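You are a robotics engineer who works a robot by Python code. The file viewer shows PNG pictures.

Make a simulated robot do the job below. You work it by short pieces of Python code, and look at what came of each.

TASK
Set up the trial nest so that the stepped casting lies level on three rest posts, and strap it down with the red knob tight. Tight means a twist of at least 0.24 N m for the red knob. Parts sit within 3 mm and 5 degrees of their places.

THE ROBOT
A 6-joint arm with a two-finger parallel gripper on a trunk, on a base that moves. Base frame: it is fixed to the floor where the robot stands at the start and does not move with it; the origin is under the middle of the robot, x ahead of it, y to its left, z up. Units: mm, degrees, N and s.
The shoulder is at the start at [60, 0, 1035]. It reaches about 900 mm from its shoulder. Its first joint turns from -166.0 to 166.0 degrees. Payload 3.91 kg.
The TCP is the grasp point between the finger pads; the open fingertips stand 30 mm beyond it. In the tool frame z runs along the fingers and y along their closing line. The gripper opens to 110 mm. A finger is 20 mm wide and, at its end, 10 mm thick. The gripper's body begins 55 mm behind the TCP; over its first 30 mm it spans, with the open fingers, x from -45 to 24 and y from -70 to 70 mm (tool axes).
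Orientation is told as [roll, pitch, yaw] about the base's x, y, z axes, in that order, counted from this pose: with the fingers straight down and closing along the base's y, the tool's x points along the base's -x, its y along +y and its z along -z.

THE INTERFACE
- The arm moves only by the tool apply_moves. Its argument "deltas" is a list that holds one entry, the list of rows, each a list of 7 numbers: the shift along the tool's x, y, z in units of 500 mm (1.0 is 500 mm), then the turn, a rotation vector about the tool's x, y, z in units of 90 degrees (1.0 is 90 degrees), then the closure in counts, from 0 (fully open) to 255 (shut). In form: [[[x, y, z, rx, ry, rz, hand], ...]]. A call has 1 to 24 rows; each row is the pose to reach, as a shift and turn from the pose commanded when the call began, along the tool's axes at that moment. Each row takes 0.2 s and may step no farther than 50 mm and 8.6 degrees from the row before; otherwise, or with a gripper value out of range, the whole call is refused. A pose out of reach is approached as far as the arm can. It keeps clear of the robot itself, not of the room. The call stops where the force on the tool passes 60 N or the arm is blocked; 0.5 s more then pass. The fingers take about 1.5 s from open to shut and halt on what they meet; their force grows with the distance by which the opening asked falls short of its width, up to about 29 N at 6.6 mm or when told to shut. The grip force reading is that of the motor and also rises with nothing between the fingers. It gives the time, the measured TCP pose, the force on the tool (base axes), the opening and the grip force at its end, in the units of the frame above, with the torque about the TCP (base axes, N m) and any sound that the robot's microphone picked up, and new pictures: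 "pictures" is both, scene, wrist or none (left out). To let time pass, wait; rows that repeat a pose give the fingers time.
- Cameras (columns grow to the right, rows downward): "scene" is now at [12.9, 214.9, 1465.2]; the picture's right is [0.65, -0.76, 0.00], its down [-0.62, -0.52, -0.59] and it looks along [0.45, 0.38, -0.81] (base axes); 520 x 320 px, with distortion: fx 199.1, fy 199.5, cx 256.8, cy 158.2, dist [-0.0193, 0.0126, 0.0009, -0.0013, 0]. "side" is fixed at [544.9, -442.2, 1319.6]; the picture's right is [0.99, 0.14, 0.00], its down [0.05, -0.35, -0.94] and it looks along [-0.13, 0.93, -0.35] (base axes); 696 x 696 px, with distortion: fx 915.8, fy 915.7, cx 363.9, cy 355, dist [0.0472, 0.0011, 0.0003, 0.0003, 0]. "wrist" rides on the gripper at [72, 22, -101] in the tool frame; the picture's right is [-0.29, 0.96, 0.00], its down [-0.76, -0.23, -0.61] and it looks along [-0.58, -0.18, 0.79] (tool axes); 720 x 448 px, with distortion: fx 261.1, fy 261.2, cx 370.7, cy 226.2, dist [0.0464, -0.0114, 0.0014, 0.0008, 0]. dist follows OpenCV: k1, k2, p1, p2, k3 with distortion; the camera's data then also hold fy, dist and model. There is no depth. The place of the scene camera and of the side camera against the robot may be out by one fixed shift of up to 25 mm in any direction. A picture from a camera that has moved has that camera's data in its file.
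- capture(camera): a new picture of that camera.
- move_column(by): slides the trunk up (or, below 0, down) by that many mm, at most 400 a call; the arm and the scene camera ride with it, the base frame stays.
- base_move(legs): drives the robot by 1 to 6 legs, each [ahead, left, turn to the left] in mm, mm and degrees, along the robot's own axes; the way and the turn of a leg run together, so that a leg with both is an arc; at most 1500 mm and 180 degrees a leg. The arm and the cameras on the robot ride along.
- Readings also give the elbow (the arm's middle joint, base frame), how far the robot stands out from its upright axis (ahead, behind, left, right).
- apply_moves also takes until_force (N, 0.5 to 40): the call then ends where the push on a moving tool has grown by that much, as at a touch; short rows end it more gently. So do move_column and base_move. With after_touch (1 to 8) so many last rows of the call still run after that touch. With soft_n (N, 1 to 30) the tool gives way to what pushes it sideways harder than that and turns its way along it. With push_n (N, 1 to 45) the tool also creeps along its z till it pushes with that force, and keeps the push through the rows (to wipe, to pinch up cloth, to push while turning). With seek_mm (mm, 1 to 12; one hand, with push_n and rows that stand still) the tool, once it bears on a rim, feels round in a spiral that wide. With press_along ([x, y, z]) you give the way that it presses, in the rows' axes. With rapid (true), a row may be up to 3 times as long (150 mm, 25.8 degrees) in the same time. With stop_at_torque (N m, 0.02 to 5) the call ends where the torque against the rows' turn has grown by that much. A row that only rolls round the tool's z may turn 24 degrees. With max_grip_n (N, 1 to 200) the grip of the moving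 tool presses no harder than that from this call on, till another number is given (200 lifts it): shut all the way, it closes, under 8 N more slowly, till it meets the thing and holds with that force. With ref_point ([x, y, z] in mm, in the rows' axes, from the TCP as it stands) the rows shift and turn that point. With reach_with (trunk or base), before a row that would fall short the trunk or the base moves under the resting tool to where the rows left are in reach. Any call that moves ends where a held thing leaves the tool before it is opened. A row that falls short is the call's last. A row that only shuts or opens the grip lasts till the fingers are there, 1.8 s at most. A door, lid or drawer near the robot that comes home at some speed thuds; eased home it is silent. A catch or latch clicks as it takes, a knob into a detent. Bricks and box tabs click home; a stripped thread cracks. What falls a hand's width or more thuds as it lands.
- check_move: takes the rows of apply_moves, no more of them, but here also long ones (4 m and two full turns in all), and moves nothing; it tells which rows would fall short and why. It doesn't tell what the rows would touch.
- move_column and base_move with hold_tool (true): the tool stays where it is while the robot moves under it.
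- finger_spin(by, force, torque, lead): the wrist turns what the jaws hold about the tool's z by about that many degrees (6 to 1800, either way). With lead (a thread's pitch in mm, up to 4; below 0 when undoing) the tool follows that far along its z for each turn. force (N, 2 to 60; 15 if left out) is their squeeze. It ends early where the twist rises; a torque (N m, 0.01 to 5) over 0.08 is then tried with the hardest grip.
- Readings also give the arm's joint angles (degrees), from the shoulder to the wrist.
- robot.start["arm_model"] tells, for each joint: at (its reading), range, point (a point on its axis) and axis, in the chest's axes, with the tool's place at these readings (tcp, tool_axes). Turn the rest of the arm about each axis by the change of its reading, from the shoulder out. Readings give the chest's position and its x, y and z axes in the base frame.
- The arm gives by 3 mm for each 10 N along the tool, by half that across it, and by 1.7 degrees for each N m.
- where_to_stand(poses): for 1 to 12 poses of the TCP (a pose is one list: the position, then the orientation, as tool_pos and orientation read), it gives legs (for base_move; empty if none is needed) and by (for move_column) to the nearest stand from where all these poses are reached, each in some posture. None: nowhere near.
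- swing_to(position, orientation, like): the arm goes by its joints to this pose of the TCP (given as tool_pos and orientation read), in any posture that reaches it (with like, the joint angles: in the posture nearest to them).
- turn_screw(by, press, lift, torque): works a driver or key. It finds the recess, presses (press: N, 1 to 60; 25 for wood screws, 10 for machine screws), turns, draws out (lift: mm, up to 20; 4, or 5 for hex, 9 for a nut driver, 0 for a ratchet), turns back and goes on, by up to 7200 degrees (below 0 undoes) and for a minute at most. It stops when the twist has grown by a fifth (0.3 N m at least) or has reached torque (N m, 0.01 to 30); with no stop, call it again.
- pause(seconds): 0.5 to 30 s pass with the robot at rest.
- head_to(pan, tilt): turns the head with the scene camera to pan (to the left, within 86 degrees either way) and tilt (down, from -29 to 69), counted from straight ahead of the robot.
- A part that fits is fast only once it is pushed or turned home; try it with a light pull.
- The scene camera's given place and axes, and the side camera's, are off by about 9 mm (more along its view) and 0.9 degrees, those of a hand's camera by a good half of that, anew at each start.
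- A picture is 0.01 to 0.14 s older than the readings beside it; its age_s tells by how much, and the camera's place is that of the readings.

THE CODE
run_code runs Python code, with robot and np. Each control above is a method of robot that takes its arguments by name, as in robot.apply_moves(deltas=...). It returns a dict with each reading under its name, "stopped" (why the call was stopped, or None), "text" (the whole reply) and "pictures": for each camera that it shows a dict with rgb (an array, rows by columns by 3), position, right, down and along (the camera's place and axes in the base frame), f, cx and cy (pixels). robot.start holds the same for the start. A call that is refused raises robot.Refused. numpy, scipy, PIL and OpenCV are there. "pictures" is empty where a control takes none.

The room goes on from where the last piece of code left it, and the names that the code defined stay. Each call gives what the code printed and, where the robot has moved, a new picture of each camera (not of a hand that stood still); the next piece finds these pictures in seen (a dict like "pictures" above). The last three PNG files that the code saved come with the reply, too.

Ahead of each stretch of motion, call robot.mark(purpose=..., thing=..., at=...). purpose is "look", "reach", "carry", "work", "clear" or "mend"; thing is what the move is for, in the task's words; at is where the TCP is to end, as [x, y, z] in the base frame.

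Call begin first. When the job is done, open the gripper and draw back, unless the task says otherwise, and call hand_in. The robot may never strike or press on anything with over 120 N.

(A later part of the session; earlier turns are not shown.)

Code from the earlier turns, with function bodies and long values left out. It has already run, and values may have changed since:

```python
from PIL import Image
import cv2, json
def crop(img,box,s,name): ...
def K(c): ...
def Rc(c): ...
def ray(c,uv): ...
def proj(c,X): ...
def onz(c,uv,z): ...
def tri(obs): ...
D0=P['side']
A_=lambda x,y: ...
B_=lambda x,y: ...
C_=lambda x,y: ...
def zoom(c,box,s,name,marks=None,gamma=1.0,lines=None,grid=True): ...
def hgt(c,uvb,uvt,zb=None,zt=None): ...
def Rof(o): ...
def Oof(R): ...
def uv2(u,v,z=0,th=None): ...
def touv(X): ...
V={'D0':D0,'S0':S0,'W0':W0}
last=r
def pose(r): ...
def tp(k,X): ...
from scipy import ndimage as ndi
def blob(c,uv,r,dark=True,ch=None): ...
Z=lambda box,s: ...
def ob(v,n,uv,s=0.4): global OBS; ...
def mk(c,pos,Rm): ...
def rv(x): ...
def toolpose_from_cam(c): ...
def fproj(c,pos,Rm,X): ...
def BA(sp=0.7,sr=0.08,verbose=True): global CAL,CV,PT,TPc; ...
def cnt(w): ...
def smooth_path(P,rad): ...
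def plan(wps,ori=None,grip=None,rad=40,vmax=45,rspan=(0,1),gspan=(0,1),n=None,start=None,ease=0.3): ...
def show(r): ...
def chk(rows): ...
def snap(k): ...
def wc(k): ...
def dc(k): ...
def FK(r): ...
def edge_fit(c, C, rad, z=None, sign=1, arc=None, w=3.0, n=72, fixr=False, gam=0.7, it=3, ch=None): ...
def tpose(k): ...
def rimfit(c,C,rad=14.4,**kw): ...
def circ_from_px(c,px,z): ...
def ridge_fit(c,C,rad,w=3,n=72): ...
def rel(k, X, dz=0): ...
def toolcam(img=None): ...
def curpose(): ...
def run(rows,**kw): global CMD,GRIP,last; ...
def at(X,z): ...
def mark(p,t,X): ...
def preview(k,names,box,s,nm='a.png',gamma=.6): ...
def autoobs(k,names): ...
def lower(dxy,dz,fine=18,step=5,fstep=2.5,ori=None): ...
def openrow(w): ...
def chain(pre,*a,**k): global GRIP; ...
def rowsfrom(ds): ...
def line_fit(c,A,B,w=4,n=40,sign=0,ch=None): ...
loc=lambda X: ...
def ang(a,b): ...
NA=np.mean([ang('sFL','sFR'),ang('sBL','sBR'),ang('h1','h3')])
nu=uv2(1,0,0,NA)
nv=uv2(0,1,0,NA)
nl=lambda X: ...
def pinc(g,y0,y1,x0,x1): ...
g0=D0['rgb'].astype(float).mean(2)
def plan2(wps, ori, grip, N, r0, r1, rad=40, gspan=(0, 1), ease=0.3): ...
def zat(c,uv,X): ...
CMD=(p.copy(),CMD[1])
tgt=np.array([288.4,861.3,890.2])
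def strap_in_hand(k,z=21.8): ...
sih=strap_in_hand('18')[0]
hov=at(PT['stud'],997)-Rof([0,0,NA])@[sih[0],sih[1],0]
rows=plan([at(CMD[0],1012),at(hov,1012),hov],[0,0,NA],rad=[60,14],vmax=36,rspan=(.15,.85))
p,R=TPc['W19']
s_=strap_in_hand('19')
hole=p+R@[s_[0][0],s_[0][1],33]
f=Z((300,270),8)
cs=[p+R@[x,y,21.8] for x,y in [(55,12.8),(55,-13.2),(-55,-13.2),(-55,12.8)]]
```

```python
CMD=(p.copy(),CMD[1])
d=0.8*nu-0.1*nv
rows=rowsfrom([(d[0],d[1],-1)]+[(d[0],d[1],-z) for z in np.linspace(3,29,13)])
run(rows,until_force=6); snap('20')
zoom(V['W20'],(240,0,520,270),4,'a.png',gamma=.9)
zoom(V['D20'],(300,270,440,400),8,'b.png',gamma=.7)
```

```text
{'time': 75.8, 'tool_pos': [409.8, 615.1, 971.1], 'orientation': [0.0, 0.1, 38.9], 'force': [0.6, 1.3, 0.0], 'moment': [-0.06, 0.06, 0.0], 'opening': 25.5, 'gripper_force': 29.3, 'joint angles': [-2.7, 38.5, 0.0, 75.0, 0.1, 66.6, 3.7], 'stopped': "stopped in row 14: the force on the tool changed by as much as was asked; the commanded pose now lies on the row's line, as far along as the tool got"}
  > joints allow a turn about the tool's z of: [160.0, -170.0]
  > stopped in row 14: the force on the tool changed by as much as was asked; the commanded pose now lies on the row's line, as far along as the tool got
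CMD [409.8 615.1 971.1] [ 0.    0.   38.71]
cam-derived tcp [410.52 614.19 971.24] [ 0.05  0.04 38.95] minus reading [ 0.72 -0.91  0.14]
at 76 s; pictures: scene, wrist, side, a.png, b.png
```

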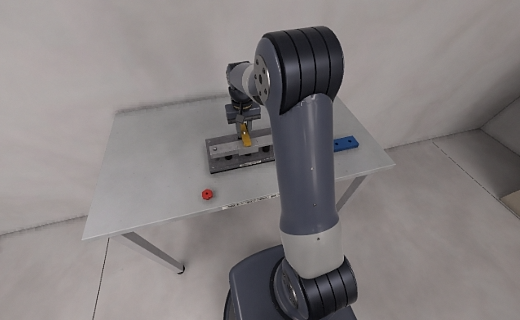

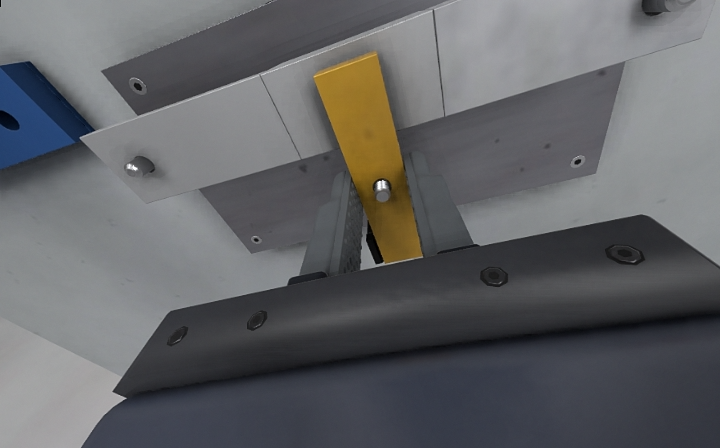

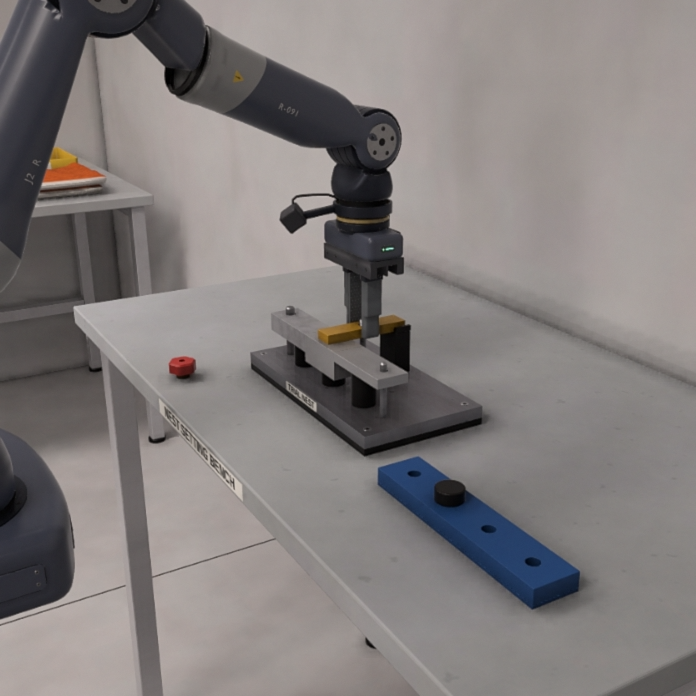

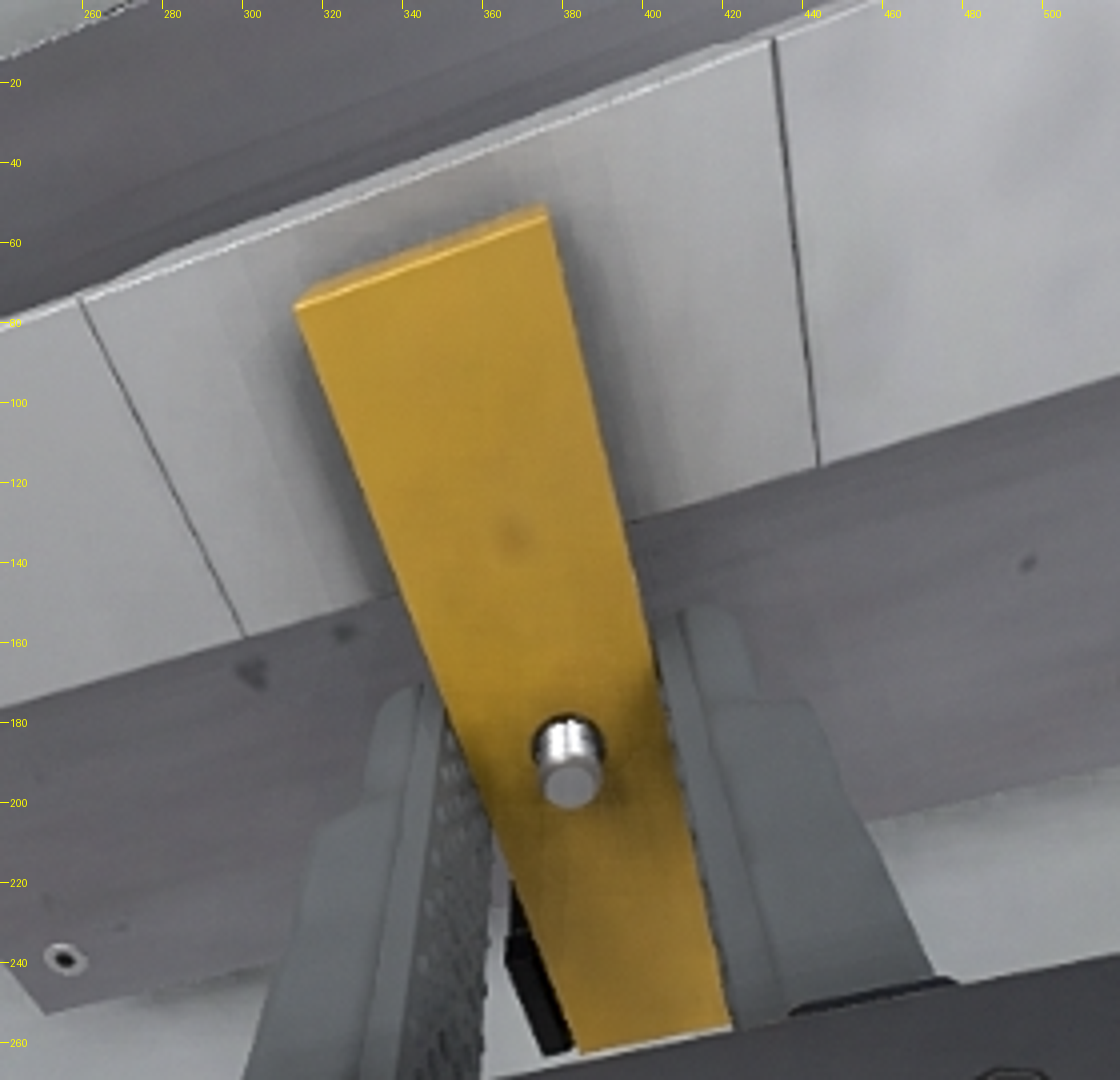

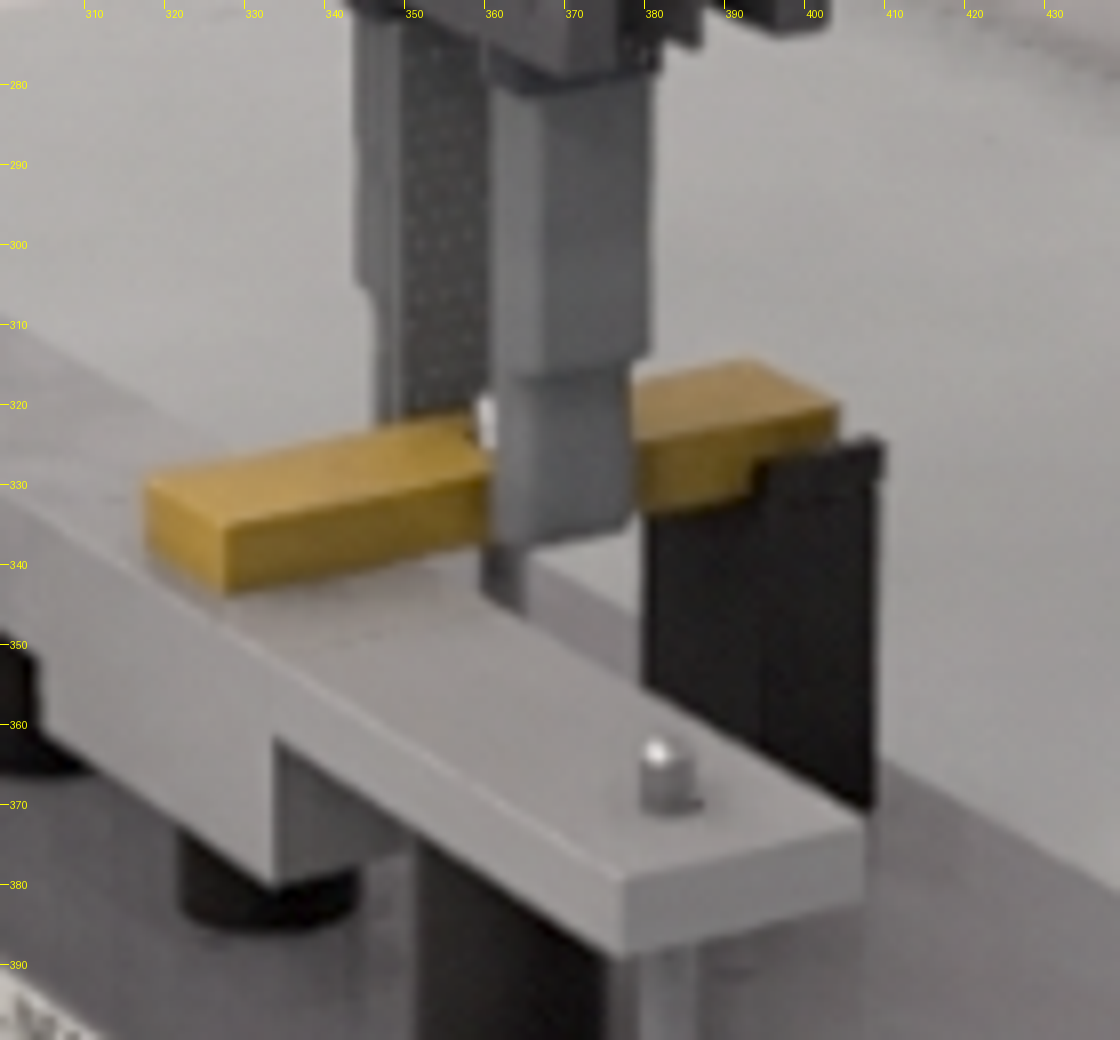

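```python
autoobs('20',['sFR','sBL','sBR']); ob('W20','stud',Z((240,0),4)(570,786),.4)
BA(sp=1.2,sr=.1,verbose=False); nc=(PT['h1']+PT['h2']+PT['h3'])/3
print(PT['stud'],nl(PT['stud']),TPc['W20'][0],PT['knob'])
def ortho(c,C,half,s,z,name,gamma=.8):
    xs=np.arange(-half,half,1/s); X,Y=np.meshgrid(xs,-xs); P3=np.c_[C[0]+X.ravel(),C[1]+Y.ravel(),np.full(X.size,z)]
    q=fproj(c,c['position'],Rc(c),P3).astype(np.float32); im=cv2.remap(c['rgb'],q[:,0].reshape(X.shape),q[:,1].reshape(X.shape),cv2.INTER_CUBIC)
    im=(255*(im/255.)**gamma).astype(np.uint8)
    if name: Image.fromarray(im).save(name)
    return im
ims=[ortho(wc(k),PT['knob'],30,8,881,None) for k in ['1','7']]
Image.fromarray(np.hstack(ims)).save('a.png')
m=(ims[0][...,0].astype(int)-ims[0][...,1]>45)&(ims[0][...,0]>150); m=ndi.binary_fill_holes(m); cy,cx=ndi.center_of_mass(m)
th=np.radians(np.arange(0,360,2)); rr=np.array([ndi.map_coordinates(m.astype(float),[cy-np.arange(0,230)*np.sin(t),cx+np.arange(0,230)*np.cos(t)],order=1).sum()/8 for t in th])
c6=(rr*np.exp(-6j*th)).mean(); print('r',rr.mean(),rr.min(),rr.max(),'corner angle',np.degrees(-np.angle(c6)/6),abs(c6)*2,(cx-240)/8,-(cy-240)/8)
import matplotlib; matplotlib.use('Agg'); import matplotlib.pyplot as plt
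fig,axs=plt.subplots(2,2,figsize=(12,6))
for i,k in enumerate(['8','17']):
    c=wc(k); dv=c['position']-PT['stud']; dv[2]=0; dv/=np.linalg.norm(dv); zz=np.arange(2.5,19,.05); side=np.array([-dv[1],dv[0],0]); F=0
    for t in np.radians([-30,-15,0,15,30]):
        q=proj(c,[PT['stud']+3.8*(dv*np.cos(t)+side*np.sin(t))-[0,0,z] for z in zz]); v=ndi.map_coordinates(c['rgb'].mean(2),[q[:,1],q[:,0]],order=3); v=v-ndi.gaussian_filter1d(v,30)
        axs[i,0].plot(zz,v); per=np.arange(.7,4,.01); F=F+np.abs([(v*np.exp(2j*np.pi*zz/pp)).sum() for pp in per])
    axs[i,1].plot(per,F); print(k,'pitch',per[np.argmax(F)])
fig.savefig('b.png')
zoom(D0,(160,345,205,390),20,'c.png',gamma=.5,marks=proj(CV['D0'],[at(PT['knob'],z) for z in (881,866,857.8)]))
```

```text
sFR [137.75  84.48] [137.51  86.26]
sBL [578.29 160.05] [577.38 161.33]
sBR [256.55 238.61] [255.75 239.56]
cost 41.7 n 202 mount [-6.26 -7.84  5.59  0.99  0.04  0.08] +- [0.32 0.27 0.38 0.1  0.08 0.08] side [13.4   2.09  1.18  0.37 -0.04 -0.11]
big [('T', (-10, 55, 30), [-0.3, 1.6]), ('T', (10, -28.4, 30), [0.5, -1.1]), ('T', (-10, -28.4, 30), [1.5, 1.1]), ('T', (10, 28.4, 30), [-1.4, -0.0]), ('T', (10, -14.9, 30), [0.7, -1.0]), ('T', (10, 14.9, 30), [-1.9, 0.0]), ('SW0', (-10, -55, 30), [2.3, -0.6]), ('SW1', (10, -55, 30), [-1.1, -0.3]), ('SW2', (10, -28.4, 30), [-1.8, -0.6])]
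[409.67 614.97 957.81] [[ 0.09 41.79 75.91]] [409.24 614.96 970.89] [167.39 637.82 881.27]
r 16.450979619476414 15.058122003472832 18.315514244934715 corner angle -23.2324474542295 0.7036700888201258 -0.626388324216439 -0.3818630802779417
Traceback (most recent call last):
  File "code44", line 16, in <module>
    import matplotlib; matplotlib.use('Agg'); import matplotlib.pyplot as plt
    ^^^^^^^^^^^^^^^^^
ModuleNotFoundError: No module named 'matplotlib'
at 76 s; pictures: a.png
```

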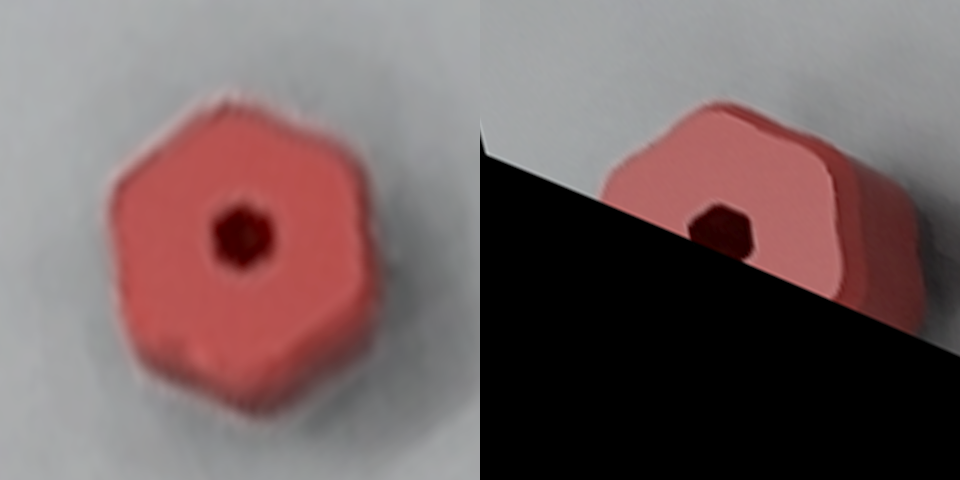

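```python
for i,k in enumerate(['8','17']):
    c=wc(k); dv=c['position']-PT['stud']; dv[2]=0; dv/=np.linalg.norm(dv); zz=np.arange(2.5,19,.05); side=np.array([-dv[1],dv[0],0]); F=0
    for t in np.radians([-30,-15,0,15,30]):
        q=proj(c,[PT['stud']+3.8*(dv*np.cos(t)+side*np.sin(t))-[0,0,z] for z in zz]); v=ndi.map_coordinates(c['rgb'].mean(2),[q[:,1],q[:,0]],order=3); v=v-ndi.gaussian_filter1d(v,30)
        per=np.arange(.7,4,.01); F=F+np.abs([(v*np.exp(2j*np.pi*zz/pp)).sum() for pp in per])
    print(k,'pitch',per[np.argmax(F)],F.max()/np.median(F))
zoom(D0,(160,345,205,390),20,'c.png',gamma=.5,marks=proj(CV['D0'],[at(PT['knob'],z) for z in (881,866,857.8)]))
zoom(V['W17'],(35,350,105,420),12,'b.png')
```

```text
8 pitch 1.2400000000000004 4.368400270956736
17 pitch 1.2500000000000004 3.755129801735394
at 76 s; pictures: c.png, b.png
```

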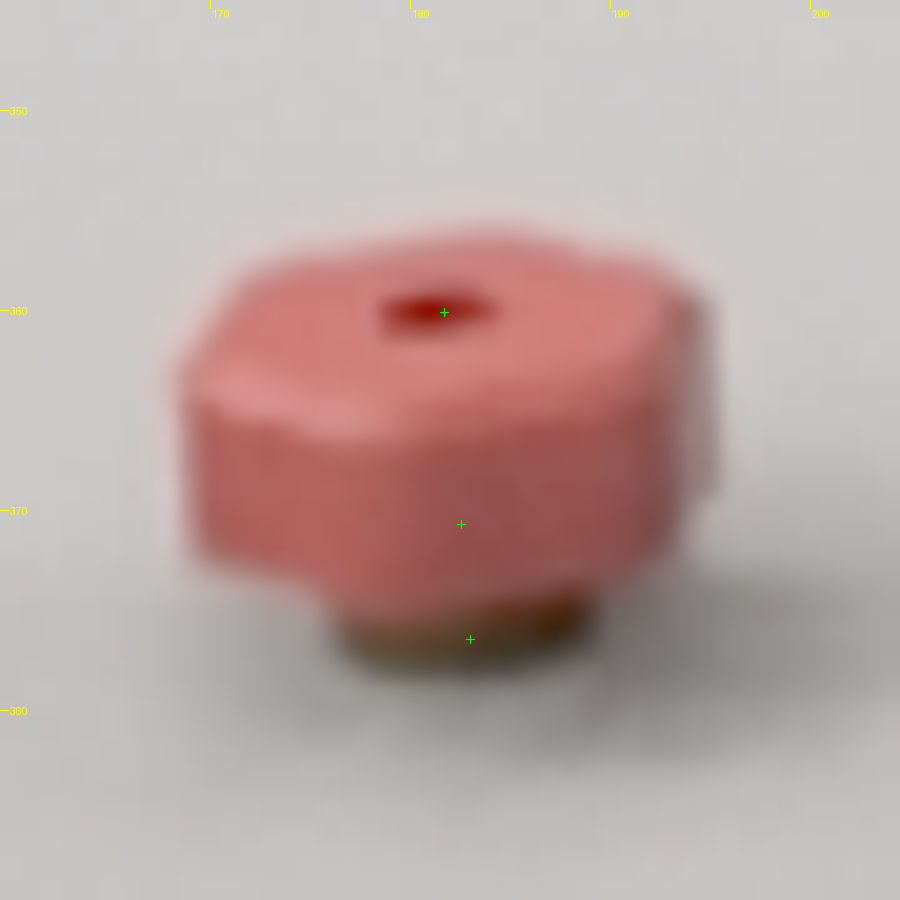

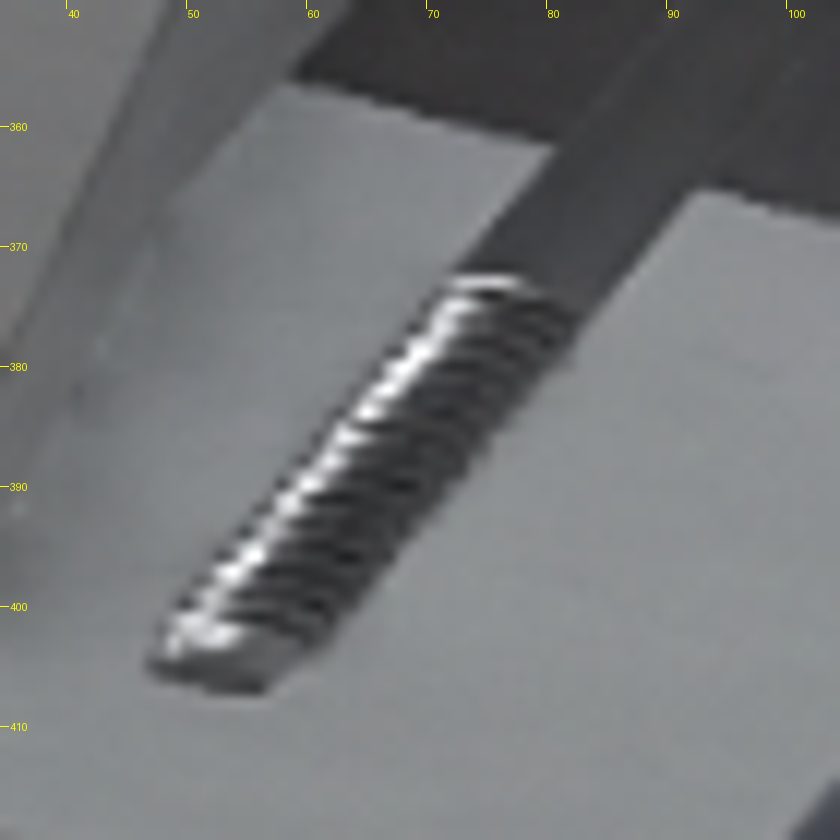

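```python
CMD=(TPc['W20'][0].copy(),CMD[1])
mark('clear','strap',at(CMD[0],1005))
run([openrow(36)])
tgt=at(PT['knob'],894.5)
mark('reach','red knob',tgt)
rows=plan([at(CMD[0],1012),at(tgt,1000),tgt],[0,0,36.8],cnt(46),rad=[22,55],vmax=36,rspan=(.2,.8),gspan=(.15,.7))
t=chk(rows); assert 'every row' in t
run(rows); snap('21')
zoom(V['W21'],(300,110,470,270),6,'a.png',gamma=.9)
zoom(V['D21'],(300,270,440,400),8,'b.png',gamma=.7)
```

```text
{'time': 76.5, 'tool_pos': [407.7, 615.7, 970.4], 'orientation': [0.0, 0.2, 38.9], 'force': [0.1, 0.0, -0.4], 'moment': [0.01, 0.0, 0.02], 'opening': 35.3, 'gripper_force': 0.0, 'joint angles': [-2.8, 38.5, 0.0, 75.1, 0.0, 66.6, 3.8], 'stopped': None}
  > mean force: [0.04, 0.3, 0.31]
  > joints allow a turn about the tool's z of: [160.0, -170.0]
CMD [409.24 614.96 970.89] [ 0.    0.   38.71]
15 rows: every row is in reach
{'time': 79.9, 'tool_pos': [166.4, 638.5, 895.1], 'orientation': [-0.1, 0.1, 36.8], 'force': [0.2, -0.6, 0.3], 'moment': [0.01, 0.02, -0.04], 'opening': 46.7, 'gripper_force': 0.1, 'joint angles': [-31.0, 32.0, 0.0, 103.2, -0.1, 45.0, 34.3], 'stopped': None}
  > joints allow a turn about the tool's z of: [130.0, -200.0]
CMD [167.39 637.82 894.5 ] [ 0.   0.  36.8]
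cam-derived tcp [166.42 638.82 894.6 ] [-0.19  0.22 36.8 ] minus reading [ 0.02  0.32 -0.5 ]
at 80 s; pictures: scene, wrist, side, a.png, b.png
```

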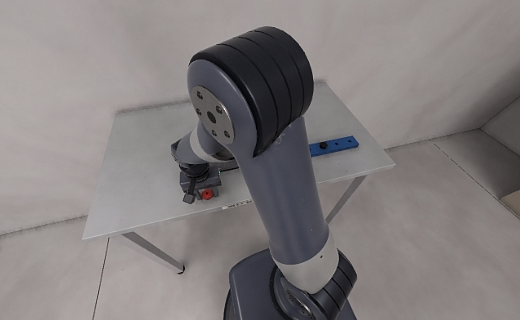

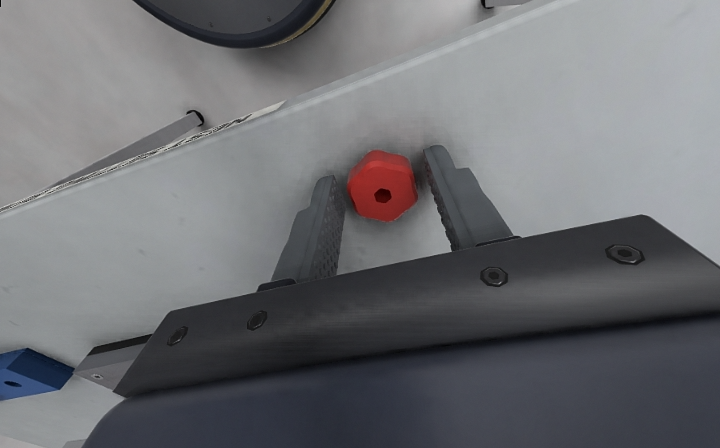

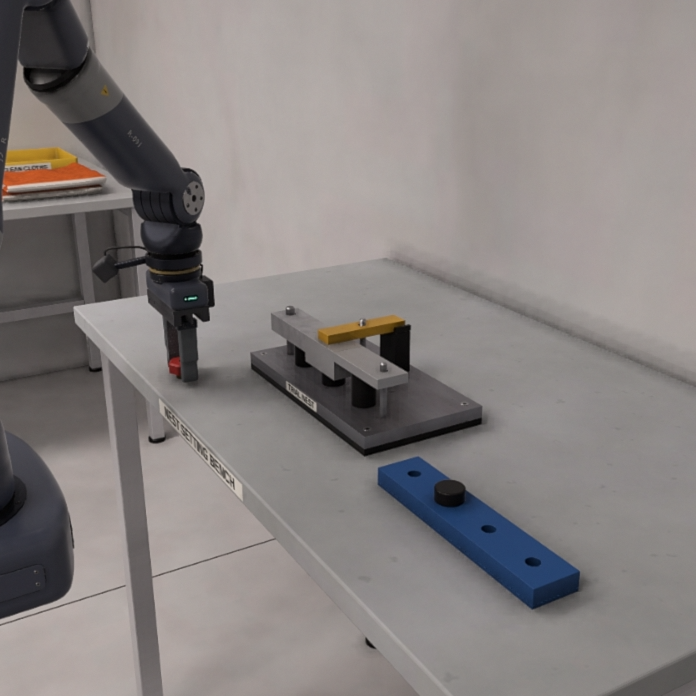

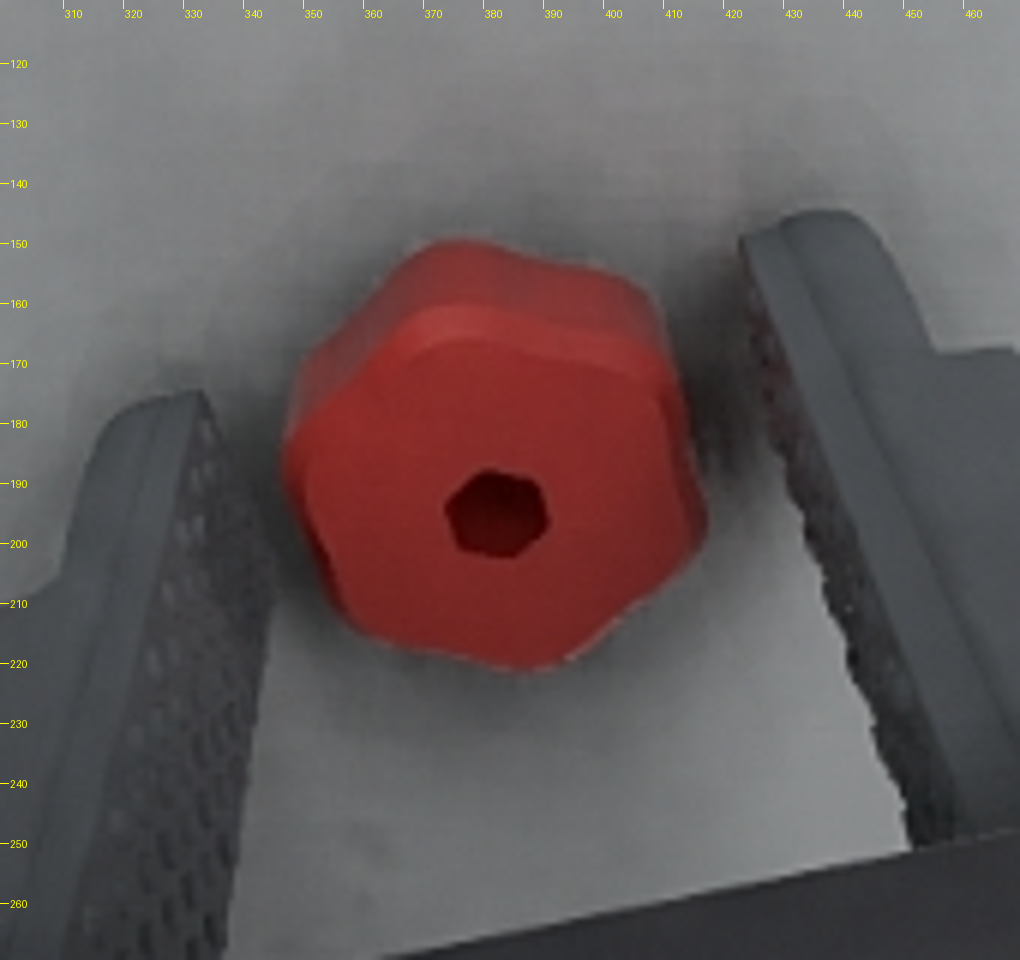

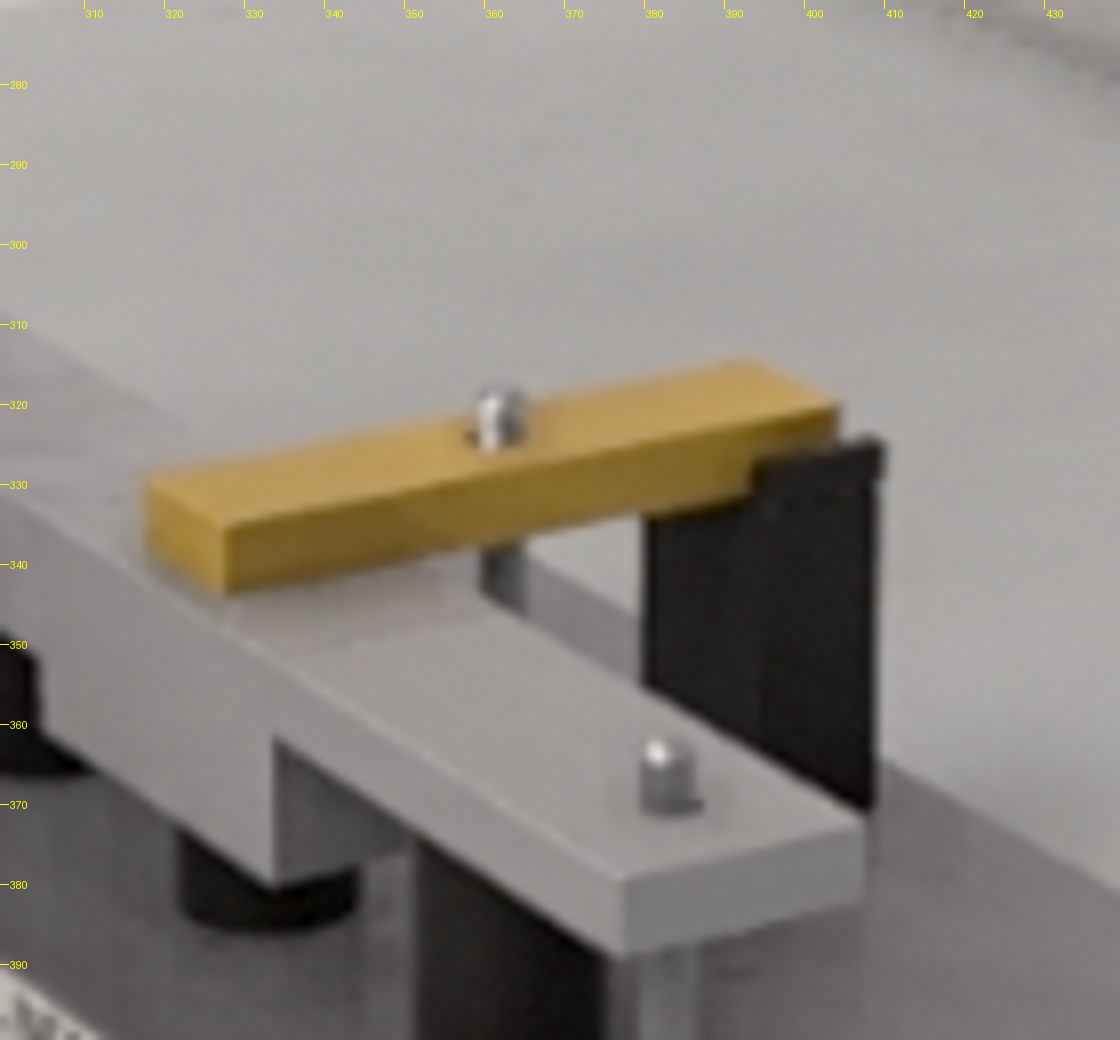

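```python
def knob_in_hand(k,z,name=None):
    tc=toolcam(V['W'+k]['rgb']); im=ortho(tc,[0,0],24,12,z,None,gamma=1)
    if name: Image.fromarray(im).save(name)
    r=im[...,0].astype(float); n=im.shape[0]//2; Y,X=np.mgrid[:2*n,:2*n]; rr=np.hypot(X-n,Y-n)/12
    thr=(np.median(r[(rr>8)&(rr<11)])+np.percentile(r[rr<4],50))/2; m=(r<thr)&(rr<8); lab,_=ndi.label(m); m=lab==np.argmax(np.bincount(lab[m])); cy,cx=ndi.center_of_mass(m)
    return np.array([(cx-n)/12,-(cy-n)/12,z]),np.sqrt(m.sum()/np.pi)/12
for z in (13,14,15): print(knob_in_hand('21',z,'a.png' if z==14 else None))
q=proj(toolcam(),knob_in_hand('21',14)[0])[0]; ob('W21','knob',q,.4); ob('W21','sFR',blob(V['W21'],(97,376),2),1.5)
BA(sp=1.0,sr=.1,verbose=False); p,R=TPc['W21']; print(p,PT['knob'],R.T@(PT['knob']-p))
```

```text
(array([-0.05,  0.01, 13.  ]), np.float64(4.0725018552933685))
(array([-0.65, -0.11, 14.  ]), np.float64(4.111396508189367))
(array([-1.26, -0.25, 15.  ]), np.float64(4.161628586004189))
cost 43.3 n 206 mount [-6.22 -7.83  5.55  1.    0.05  0.07] +- [0.31 0.26 0.37 0.1  0.08 0.07] side [13.14  1.71  1.28  0.36 -0.06 -0.11]
big [('T', (-10, 55, 30), [-0.3, 1.5]), ('T', (10, -28.4, 30), [0.6, -1.1]), ('T', (-10, -28.4, 30), [1.6, 1.1]), ('T', (10, 28.4, 30), [-1.4, -0.0]), ('T', (10, -14.9, 30), [0.7, -1.0]), ('T', (10, 14.9, 30), [-1.9, 0.1]), ('SW0', (-10, -55, 30), [2.4, -0.6]), ('SW1', (10, -55, 30), [-1.1, -0.3]), ('SW2', (10, -28.4, 30), [-1.8, -0.6])]
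[166.68 638.12 894.94] [167.24 638.33 881.  ] [-0.61 -0.13 13.94]
at 80 s; pictures: a.png
```

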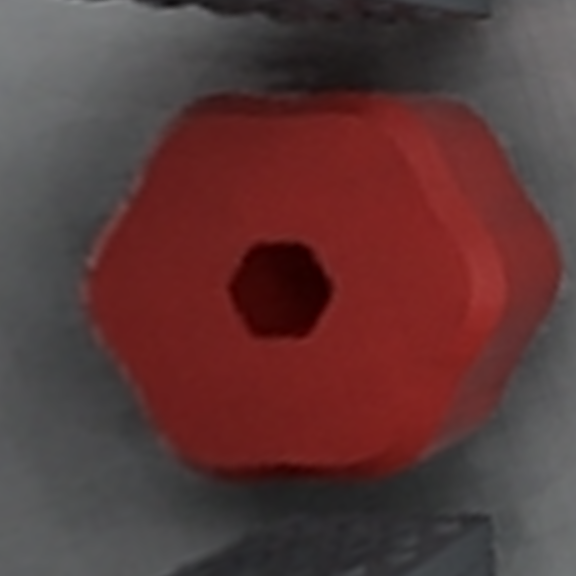

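```python
CMD=(p.copy(),CMD[1])
mark('reach','red knob',CMD[0])
run([[-.5/500,0,0,0,0,0,255.]])
assert 29<last['opening']<35
hov=at(PT['stud'],1001)
mark('carry','red knob',at(hov,993))
rows=plan([at(CMD[0],1016),at(hov,1016),hov],[0,0,36.8],rad=[55,14],vmax=36); print(len(rows))
run(rows); snap('22')
autoobs('22',['sFR','sBL','sBR'])
BA(sp=1.2,sr=.1,verbose=False); nc=(PT['h1']+PT['h2']+PT['h3'])/3
p,R=TPc['W22']; kh=knob_in_hand('22',14)[0]; kb=p+R@[kh[0],kh[1],37]; print(kh,Oof(R),nl(kb),nl(PT['stud']))
zoom(V['D22'],(330,285,400,345),14,'b.png',gamma=.7,marks=proj(dc('22'),[kb,PT['stud']]))
preview('22',['stud','sFR','sBL','sBR'],(140,0,640,290),2.6)
```

```text
{'time': 80.7, 'tool_pos': [166.9, 638.5, 895.0], 'orientation': [-0.2, 0.1, 36.8], 'force': [1.4, -0.7, -0.2], 'moment': [-0.01, -0.01, -0.02], 'opening': 35.0, 'gripper_force': 28.5, 'joint angles': [-31.0, 32.0, 0.0, 103.1, -0.2, 45.1, 34.3], 'stopped': None}
  > joints allow a turn about the tool's z of: [130.0, -200.0]
CMD [167.08 638.42 894.94] [ 0.   0.  36.8]
Traceback (most recent call last):
  File "code48", line 5, in <module>
    assert 29<last['opening']<35
           ^^^^^^^^^^^^^^^^^^^^^
AssertionError
at 81 s; pictures: scene, wrist, side
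```

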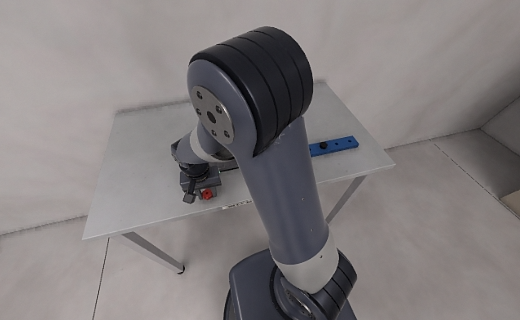

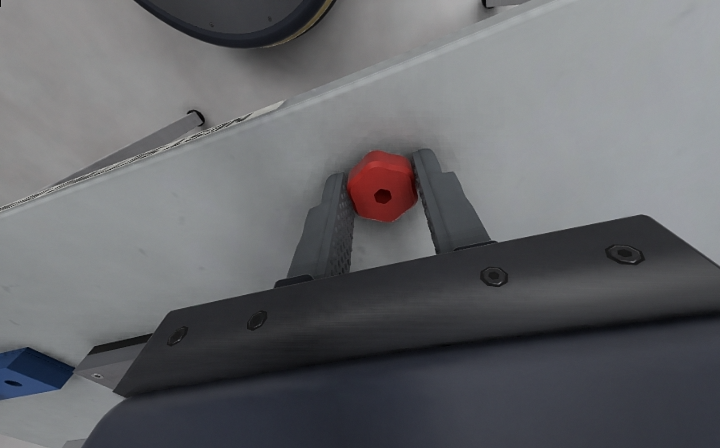

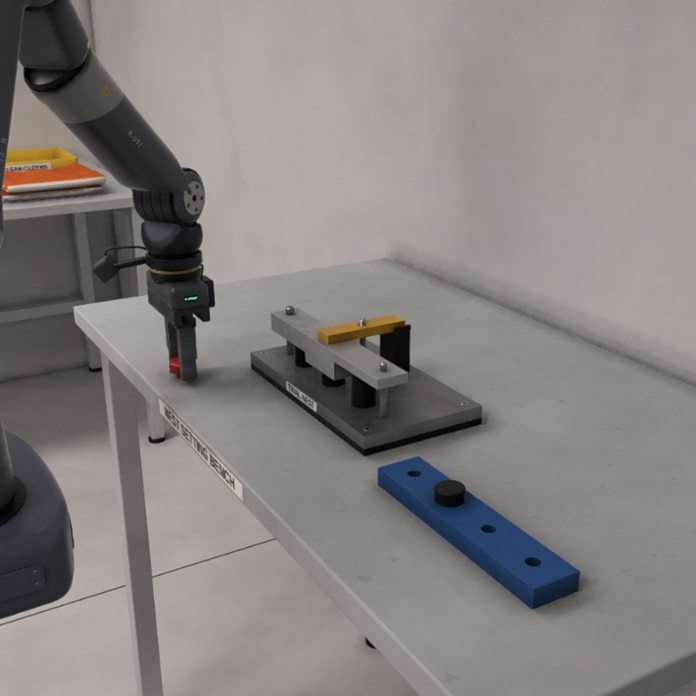

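```python
print(knob_in_hand('21',14)); V['W21b']=seen['wrist']; print(knob_in_hand('21b',14))
hov=at(PT['stud'],1001)
mark('carry','red knob',at(hov,993))
rows=plan([at(CMD[0],1016),at(hov,1016),hov],[0,0,36.8],rad=[55,14],vmax=36); print(len(rows))
run(rows); snap('22')
autoobs('22',['sFR','sBL','sBR'])
BA(sp=1.2,sr=.1,verbose=False); nc=(PT['h1']+PT['h2']+PT['h3'])/3
p,R=TPc['W22']; kh=knob_in_hand('22',14)[0]; kb=p+R@[kh[0],kh[1],37]; print(kh,Oof(R),nl(kb),nl(PT['stud']))
zoom(V['D22'],(330,285,400,345),14,'b.png',gamma=.7,marks=proj(dc('22'),[kb,PT['stud']]))
preview('22',['stud','sFR','sBL','sBR'],(140,0,640,290),2.6)
```

```text
(array([-0.65, -0.12, 14.  ]), np.float64(4.113277846778256))
(array([-0.95, -0.2 , 14.  ]), np.float64(4.14059466109764))
15
{'time': 84.2, 'tool_pos': [409.7, 613.3, 1002.6], 'orientation': [-0.2, 0.2, 36.8], 'force': [-0.3, 1.1, -0.5], 'moment': [0.02, 0.0, 0.01], 'opening': 35.0, 'gripper_force': 28.3, 'joint angles': [-2.7, 36.4, 0.0, 72.7, -0.3, 71.0, 5.9], 'stopped': None}
  > joints allow a turn about the tool's z of: [160.0, -170.0]
CMD [ 409.66  615.04 1001.  ] [ 0.   0.  36.8]
cam-derived tcp [ 410.36  612.97 1001.51] [-0.39  0.2  36.81] minus reading [ 0.66 -0.33 -1.09]
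sFR [174.77  85.8 ] [172.99  85.9 ]
sBL [561.72 139.07] [561.69 139.18]
sBR [273.85 222.19] [272.92 222.7 ]
cost 42.4 n 212 mount [-6.26 -7.84  5.57  0.99  0.04  0.07] +- [0.31 0.27 0.37 0.1  0.08 0.08] side [13.28  1.9   1.21  0.36 -0.05 -0.11]
big [('T', (-10, 55, 30), [-0.3, 1.5]), ('T', (10, -28.4, 30), [0.5, -1.1]), ('T', (-10, -28.4, 30), [1.6, 1.1]), ('T', (10, 28.4, 30), [-1.4, -0.1]), ('T', (10, -14.9, 30), [0.7, -1.0]), ('T', (10, 14.9, 30), [-1.9, 0.0]), ('SW0', (-10, -55, 30), [2.4, -0.6]), ('SW1', (10, -55, 30), [-1.1, -0.3]), ('SW2', (10, -28.4, 30), [-1.8, -0.6])]
[-0.92 -0.2  14.  ] [-0.28  0.19 36.79] [[ 1.73 41.97 82.29]] [[ 0.1  41.8  75.93]]
{'stud': [383.4, 167.8], 'sFR': [173.0, 85.9], 'sBL': [561.7, 139.2], 'sBR': [273.0, 222.6]}
at 84 s; pictures: scene, wrist, side, b.png, a.png
```

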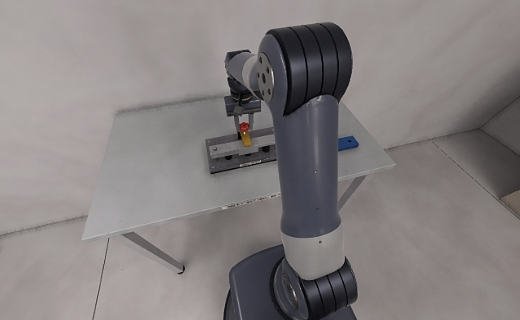

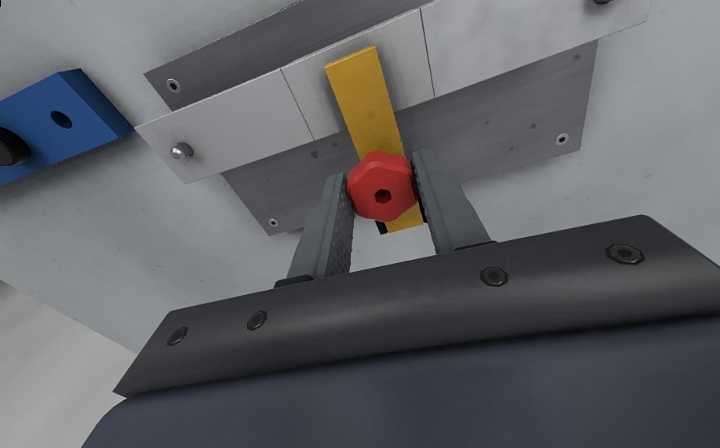

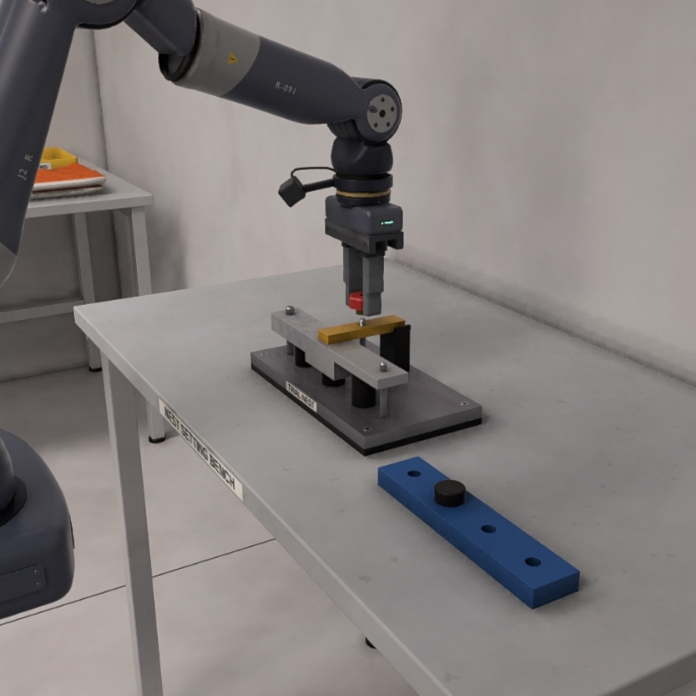

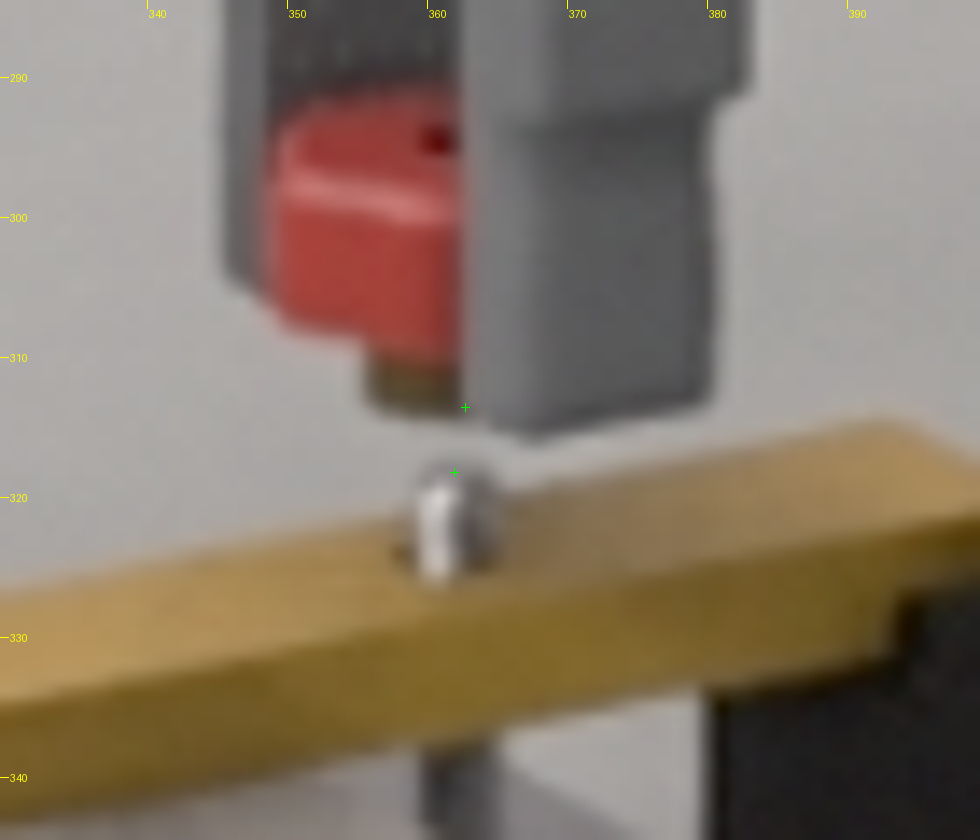

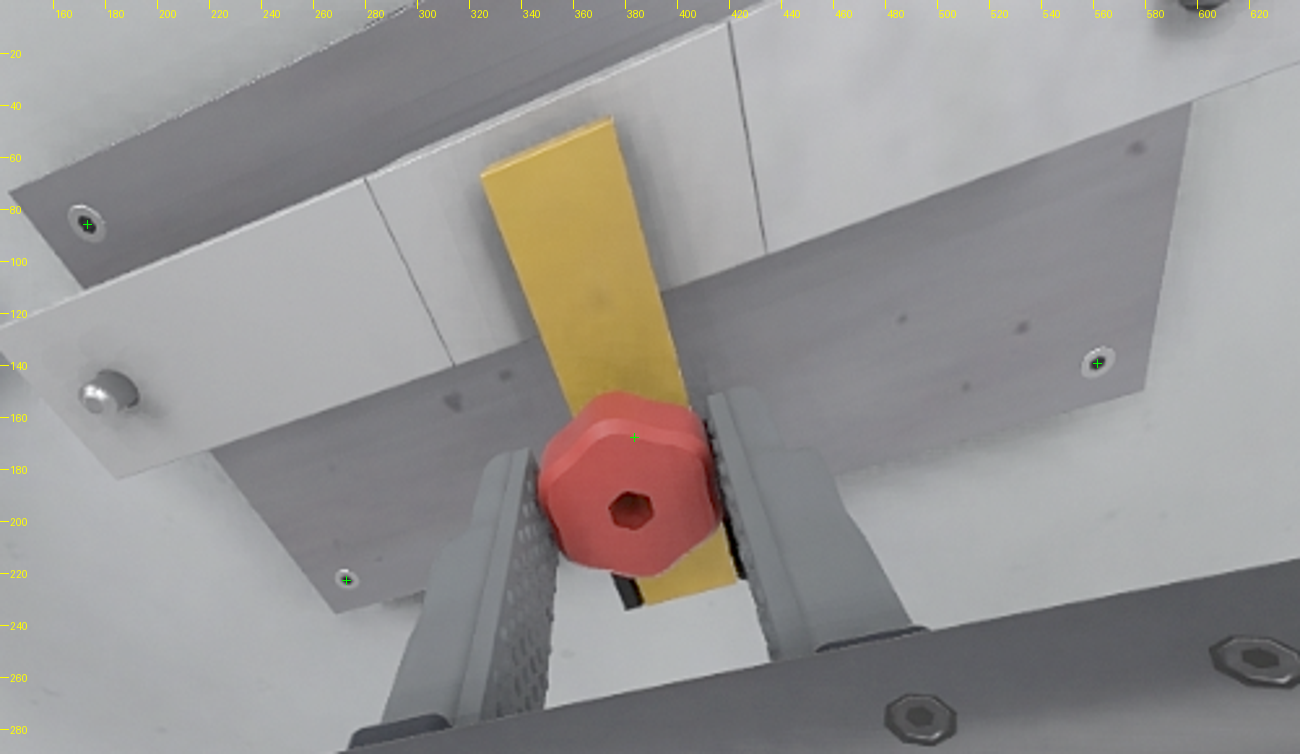

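```python
CMD=(p.copy(),CMD[1])
d=-1.6*nu-0.15*nv
rows=rowsfrom([(d[0],d[1],-1)]+[(d[0],d[1],-z) for z in np.arange(2.5,15,1.5)])
run(rows,until_force=5); snap('23')
autoobs('23',['sFR','sBL','sBR'])
BA(sp=1.2,sr=.1,verbose=False); nc=(PT['h1']+PT['h2']+PT['h3'])/3
p,R=TPc['W23']; kh=knob_in_hand('23',14)[0]; kb=p+R@[kh[0],kh[1],36]; print(kh,Oof(R),nl(kb),nl(PT['stud']))
zoom(V['D23'],(330,285,400,345),14,'b.png',gamma=.7,marks=proj(dc('23'),[kb,PT['stud']]))
```

```text
{'time': 86.2, 'tool_pos': [410.4, 616.2, 993.8], 'orientation': [-0.2, 0.1, 36.8], 'force': [1.0, -2.3, -0.4], 'moment': [0.02, 0.01, 0.01], 'opening': 35.0, 'gripper_force': 28.6, 'joint angles': [-2.9, 37.0, 0.0, 73.3, -0.3, 69.8, 6.1], 'stopped': "stopped in row 8: the force on the tool changed by as much as was asked; the commanded pose now lies on the row's line, as far along as the tool got"}
  > joints allow a turn about the tool's z of: [160.0, -170.0]
  > stopped in row 8: the force on the tool changed by as much as was asked; the commanded pose now lies on the row's line, as far along as the tool got
CMD [410.4 616.2 993.8] [ 0.   0.  36.8]
cam-derived tcp [409.94 614.66 992.44] [-0.24  0.2  36.71] minus reading [-0.46 -1.54 -1.36]
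sFR [162.86  87.02] [163.23  88.31]
sBL [565.68 141.65] [565.6  143.05]
sBR [268.67 226.99] [268.74 227.69]
cost 42.7 n 218 mount [-6.24 -7.84  5.56  1.    0.05  0.07] +- [0.31 0.27 0.37 0.1  0.08 0.08] side [13.24  1.88  1.2   0.36 -0.05 -0.11]
big [('T', (-10, 55, 30), [-0.3, 1.5]), ('T', (10, -28.4, 30), [0.6, -1.1]), ('T', (-10, -28.4, 30), [1.6, 1.1]), ('T', (10, 28.4, 30), [-1.4, -0.0]), ('T', (10, -14.9, 30), [0.7, -1.0]), ('T', (10, 14.9, 30), [-1.9, 0.0]), ('SW0', (-10, -55, 30), [2.4, -0.6]), ('SW1', (10, -55, 30), [-1.1, -0.3]), ('SW2', (10, -28.4, 30), [-1.8, -0.6])]
[-0.59 -0.16 14.  ] [-0.23  0.16 36.78] [[ 0.19 42.2  74.83]] [[ 0.11 41.8  75.93]]
at 86 s; pictures: scene, wrist, side, b.png
```

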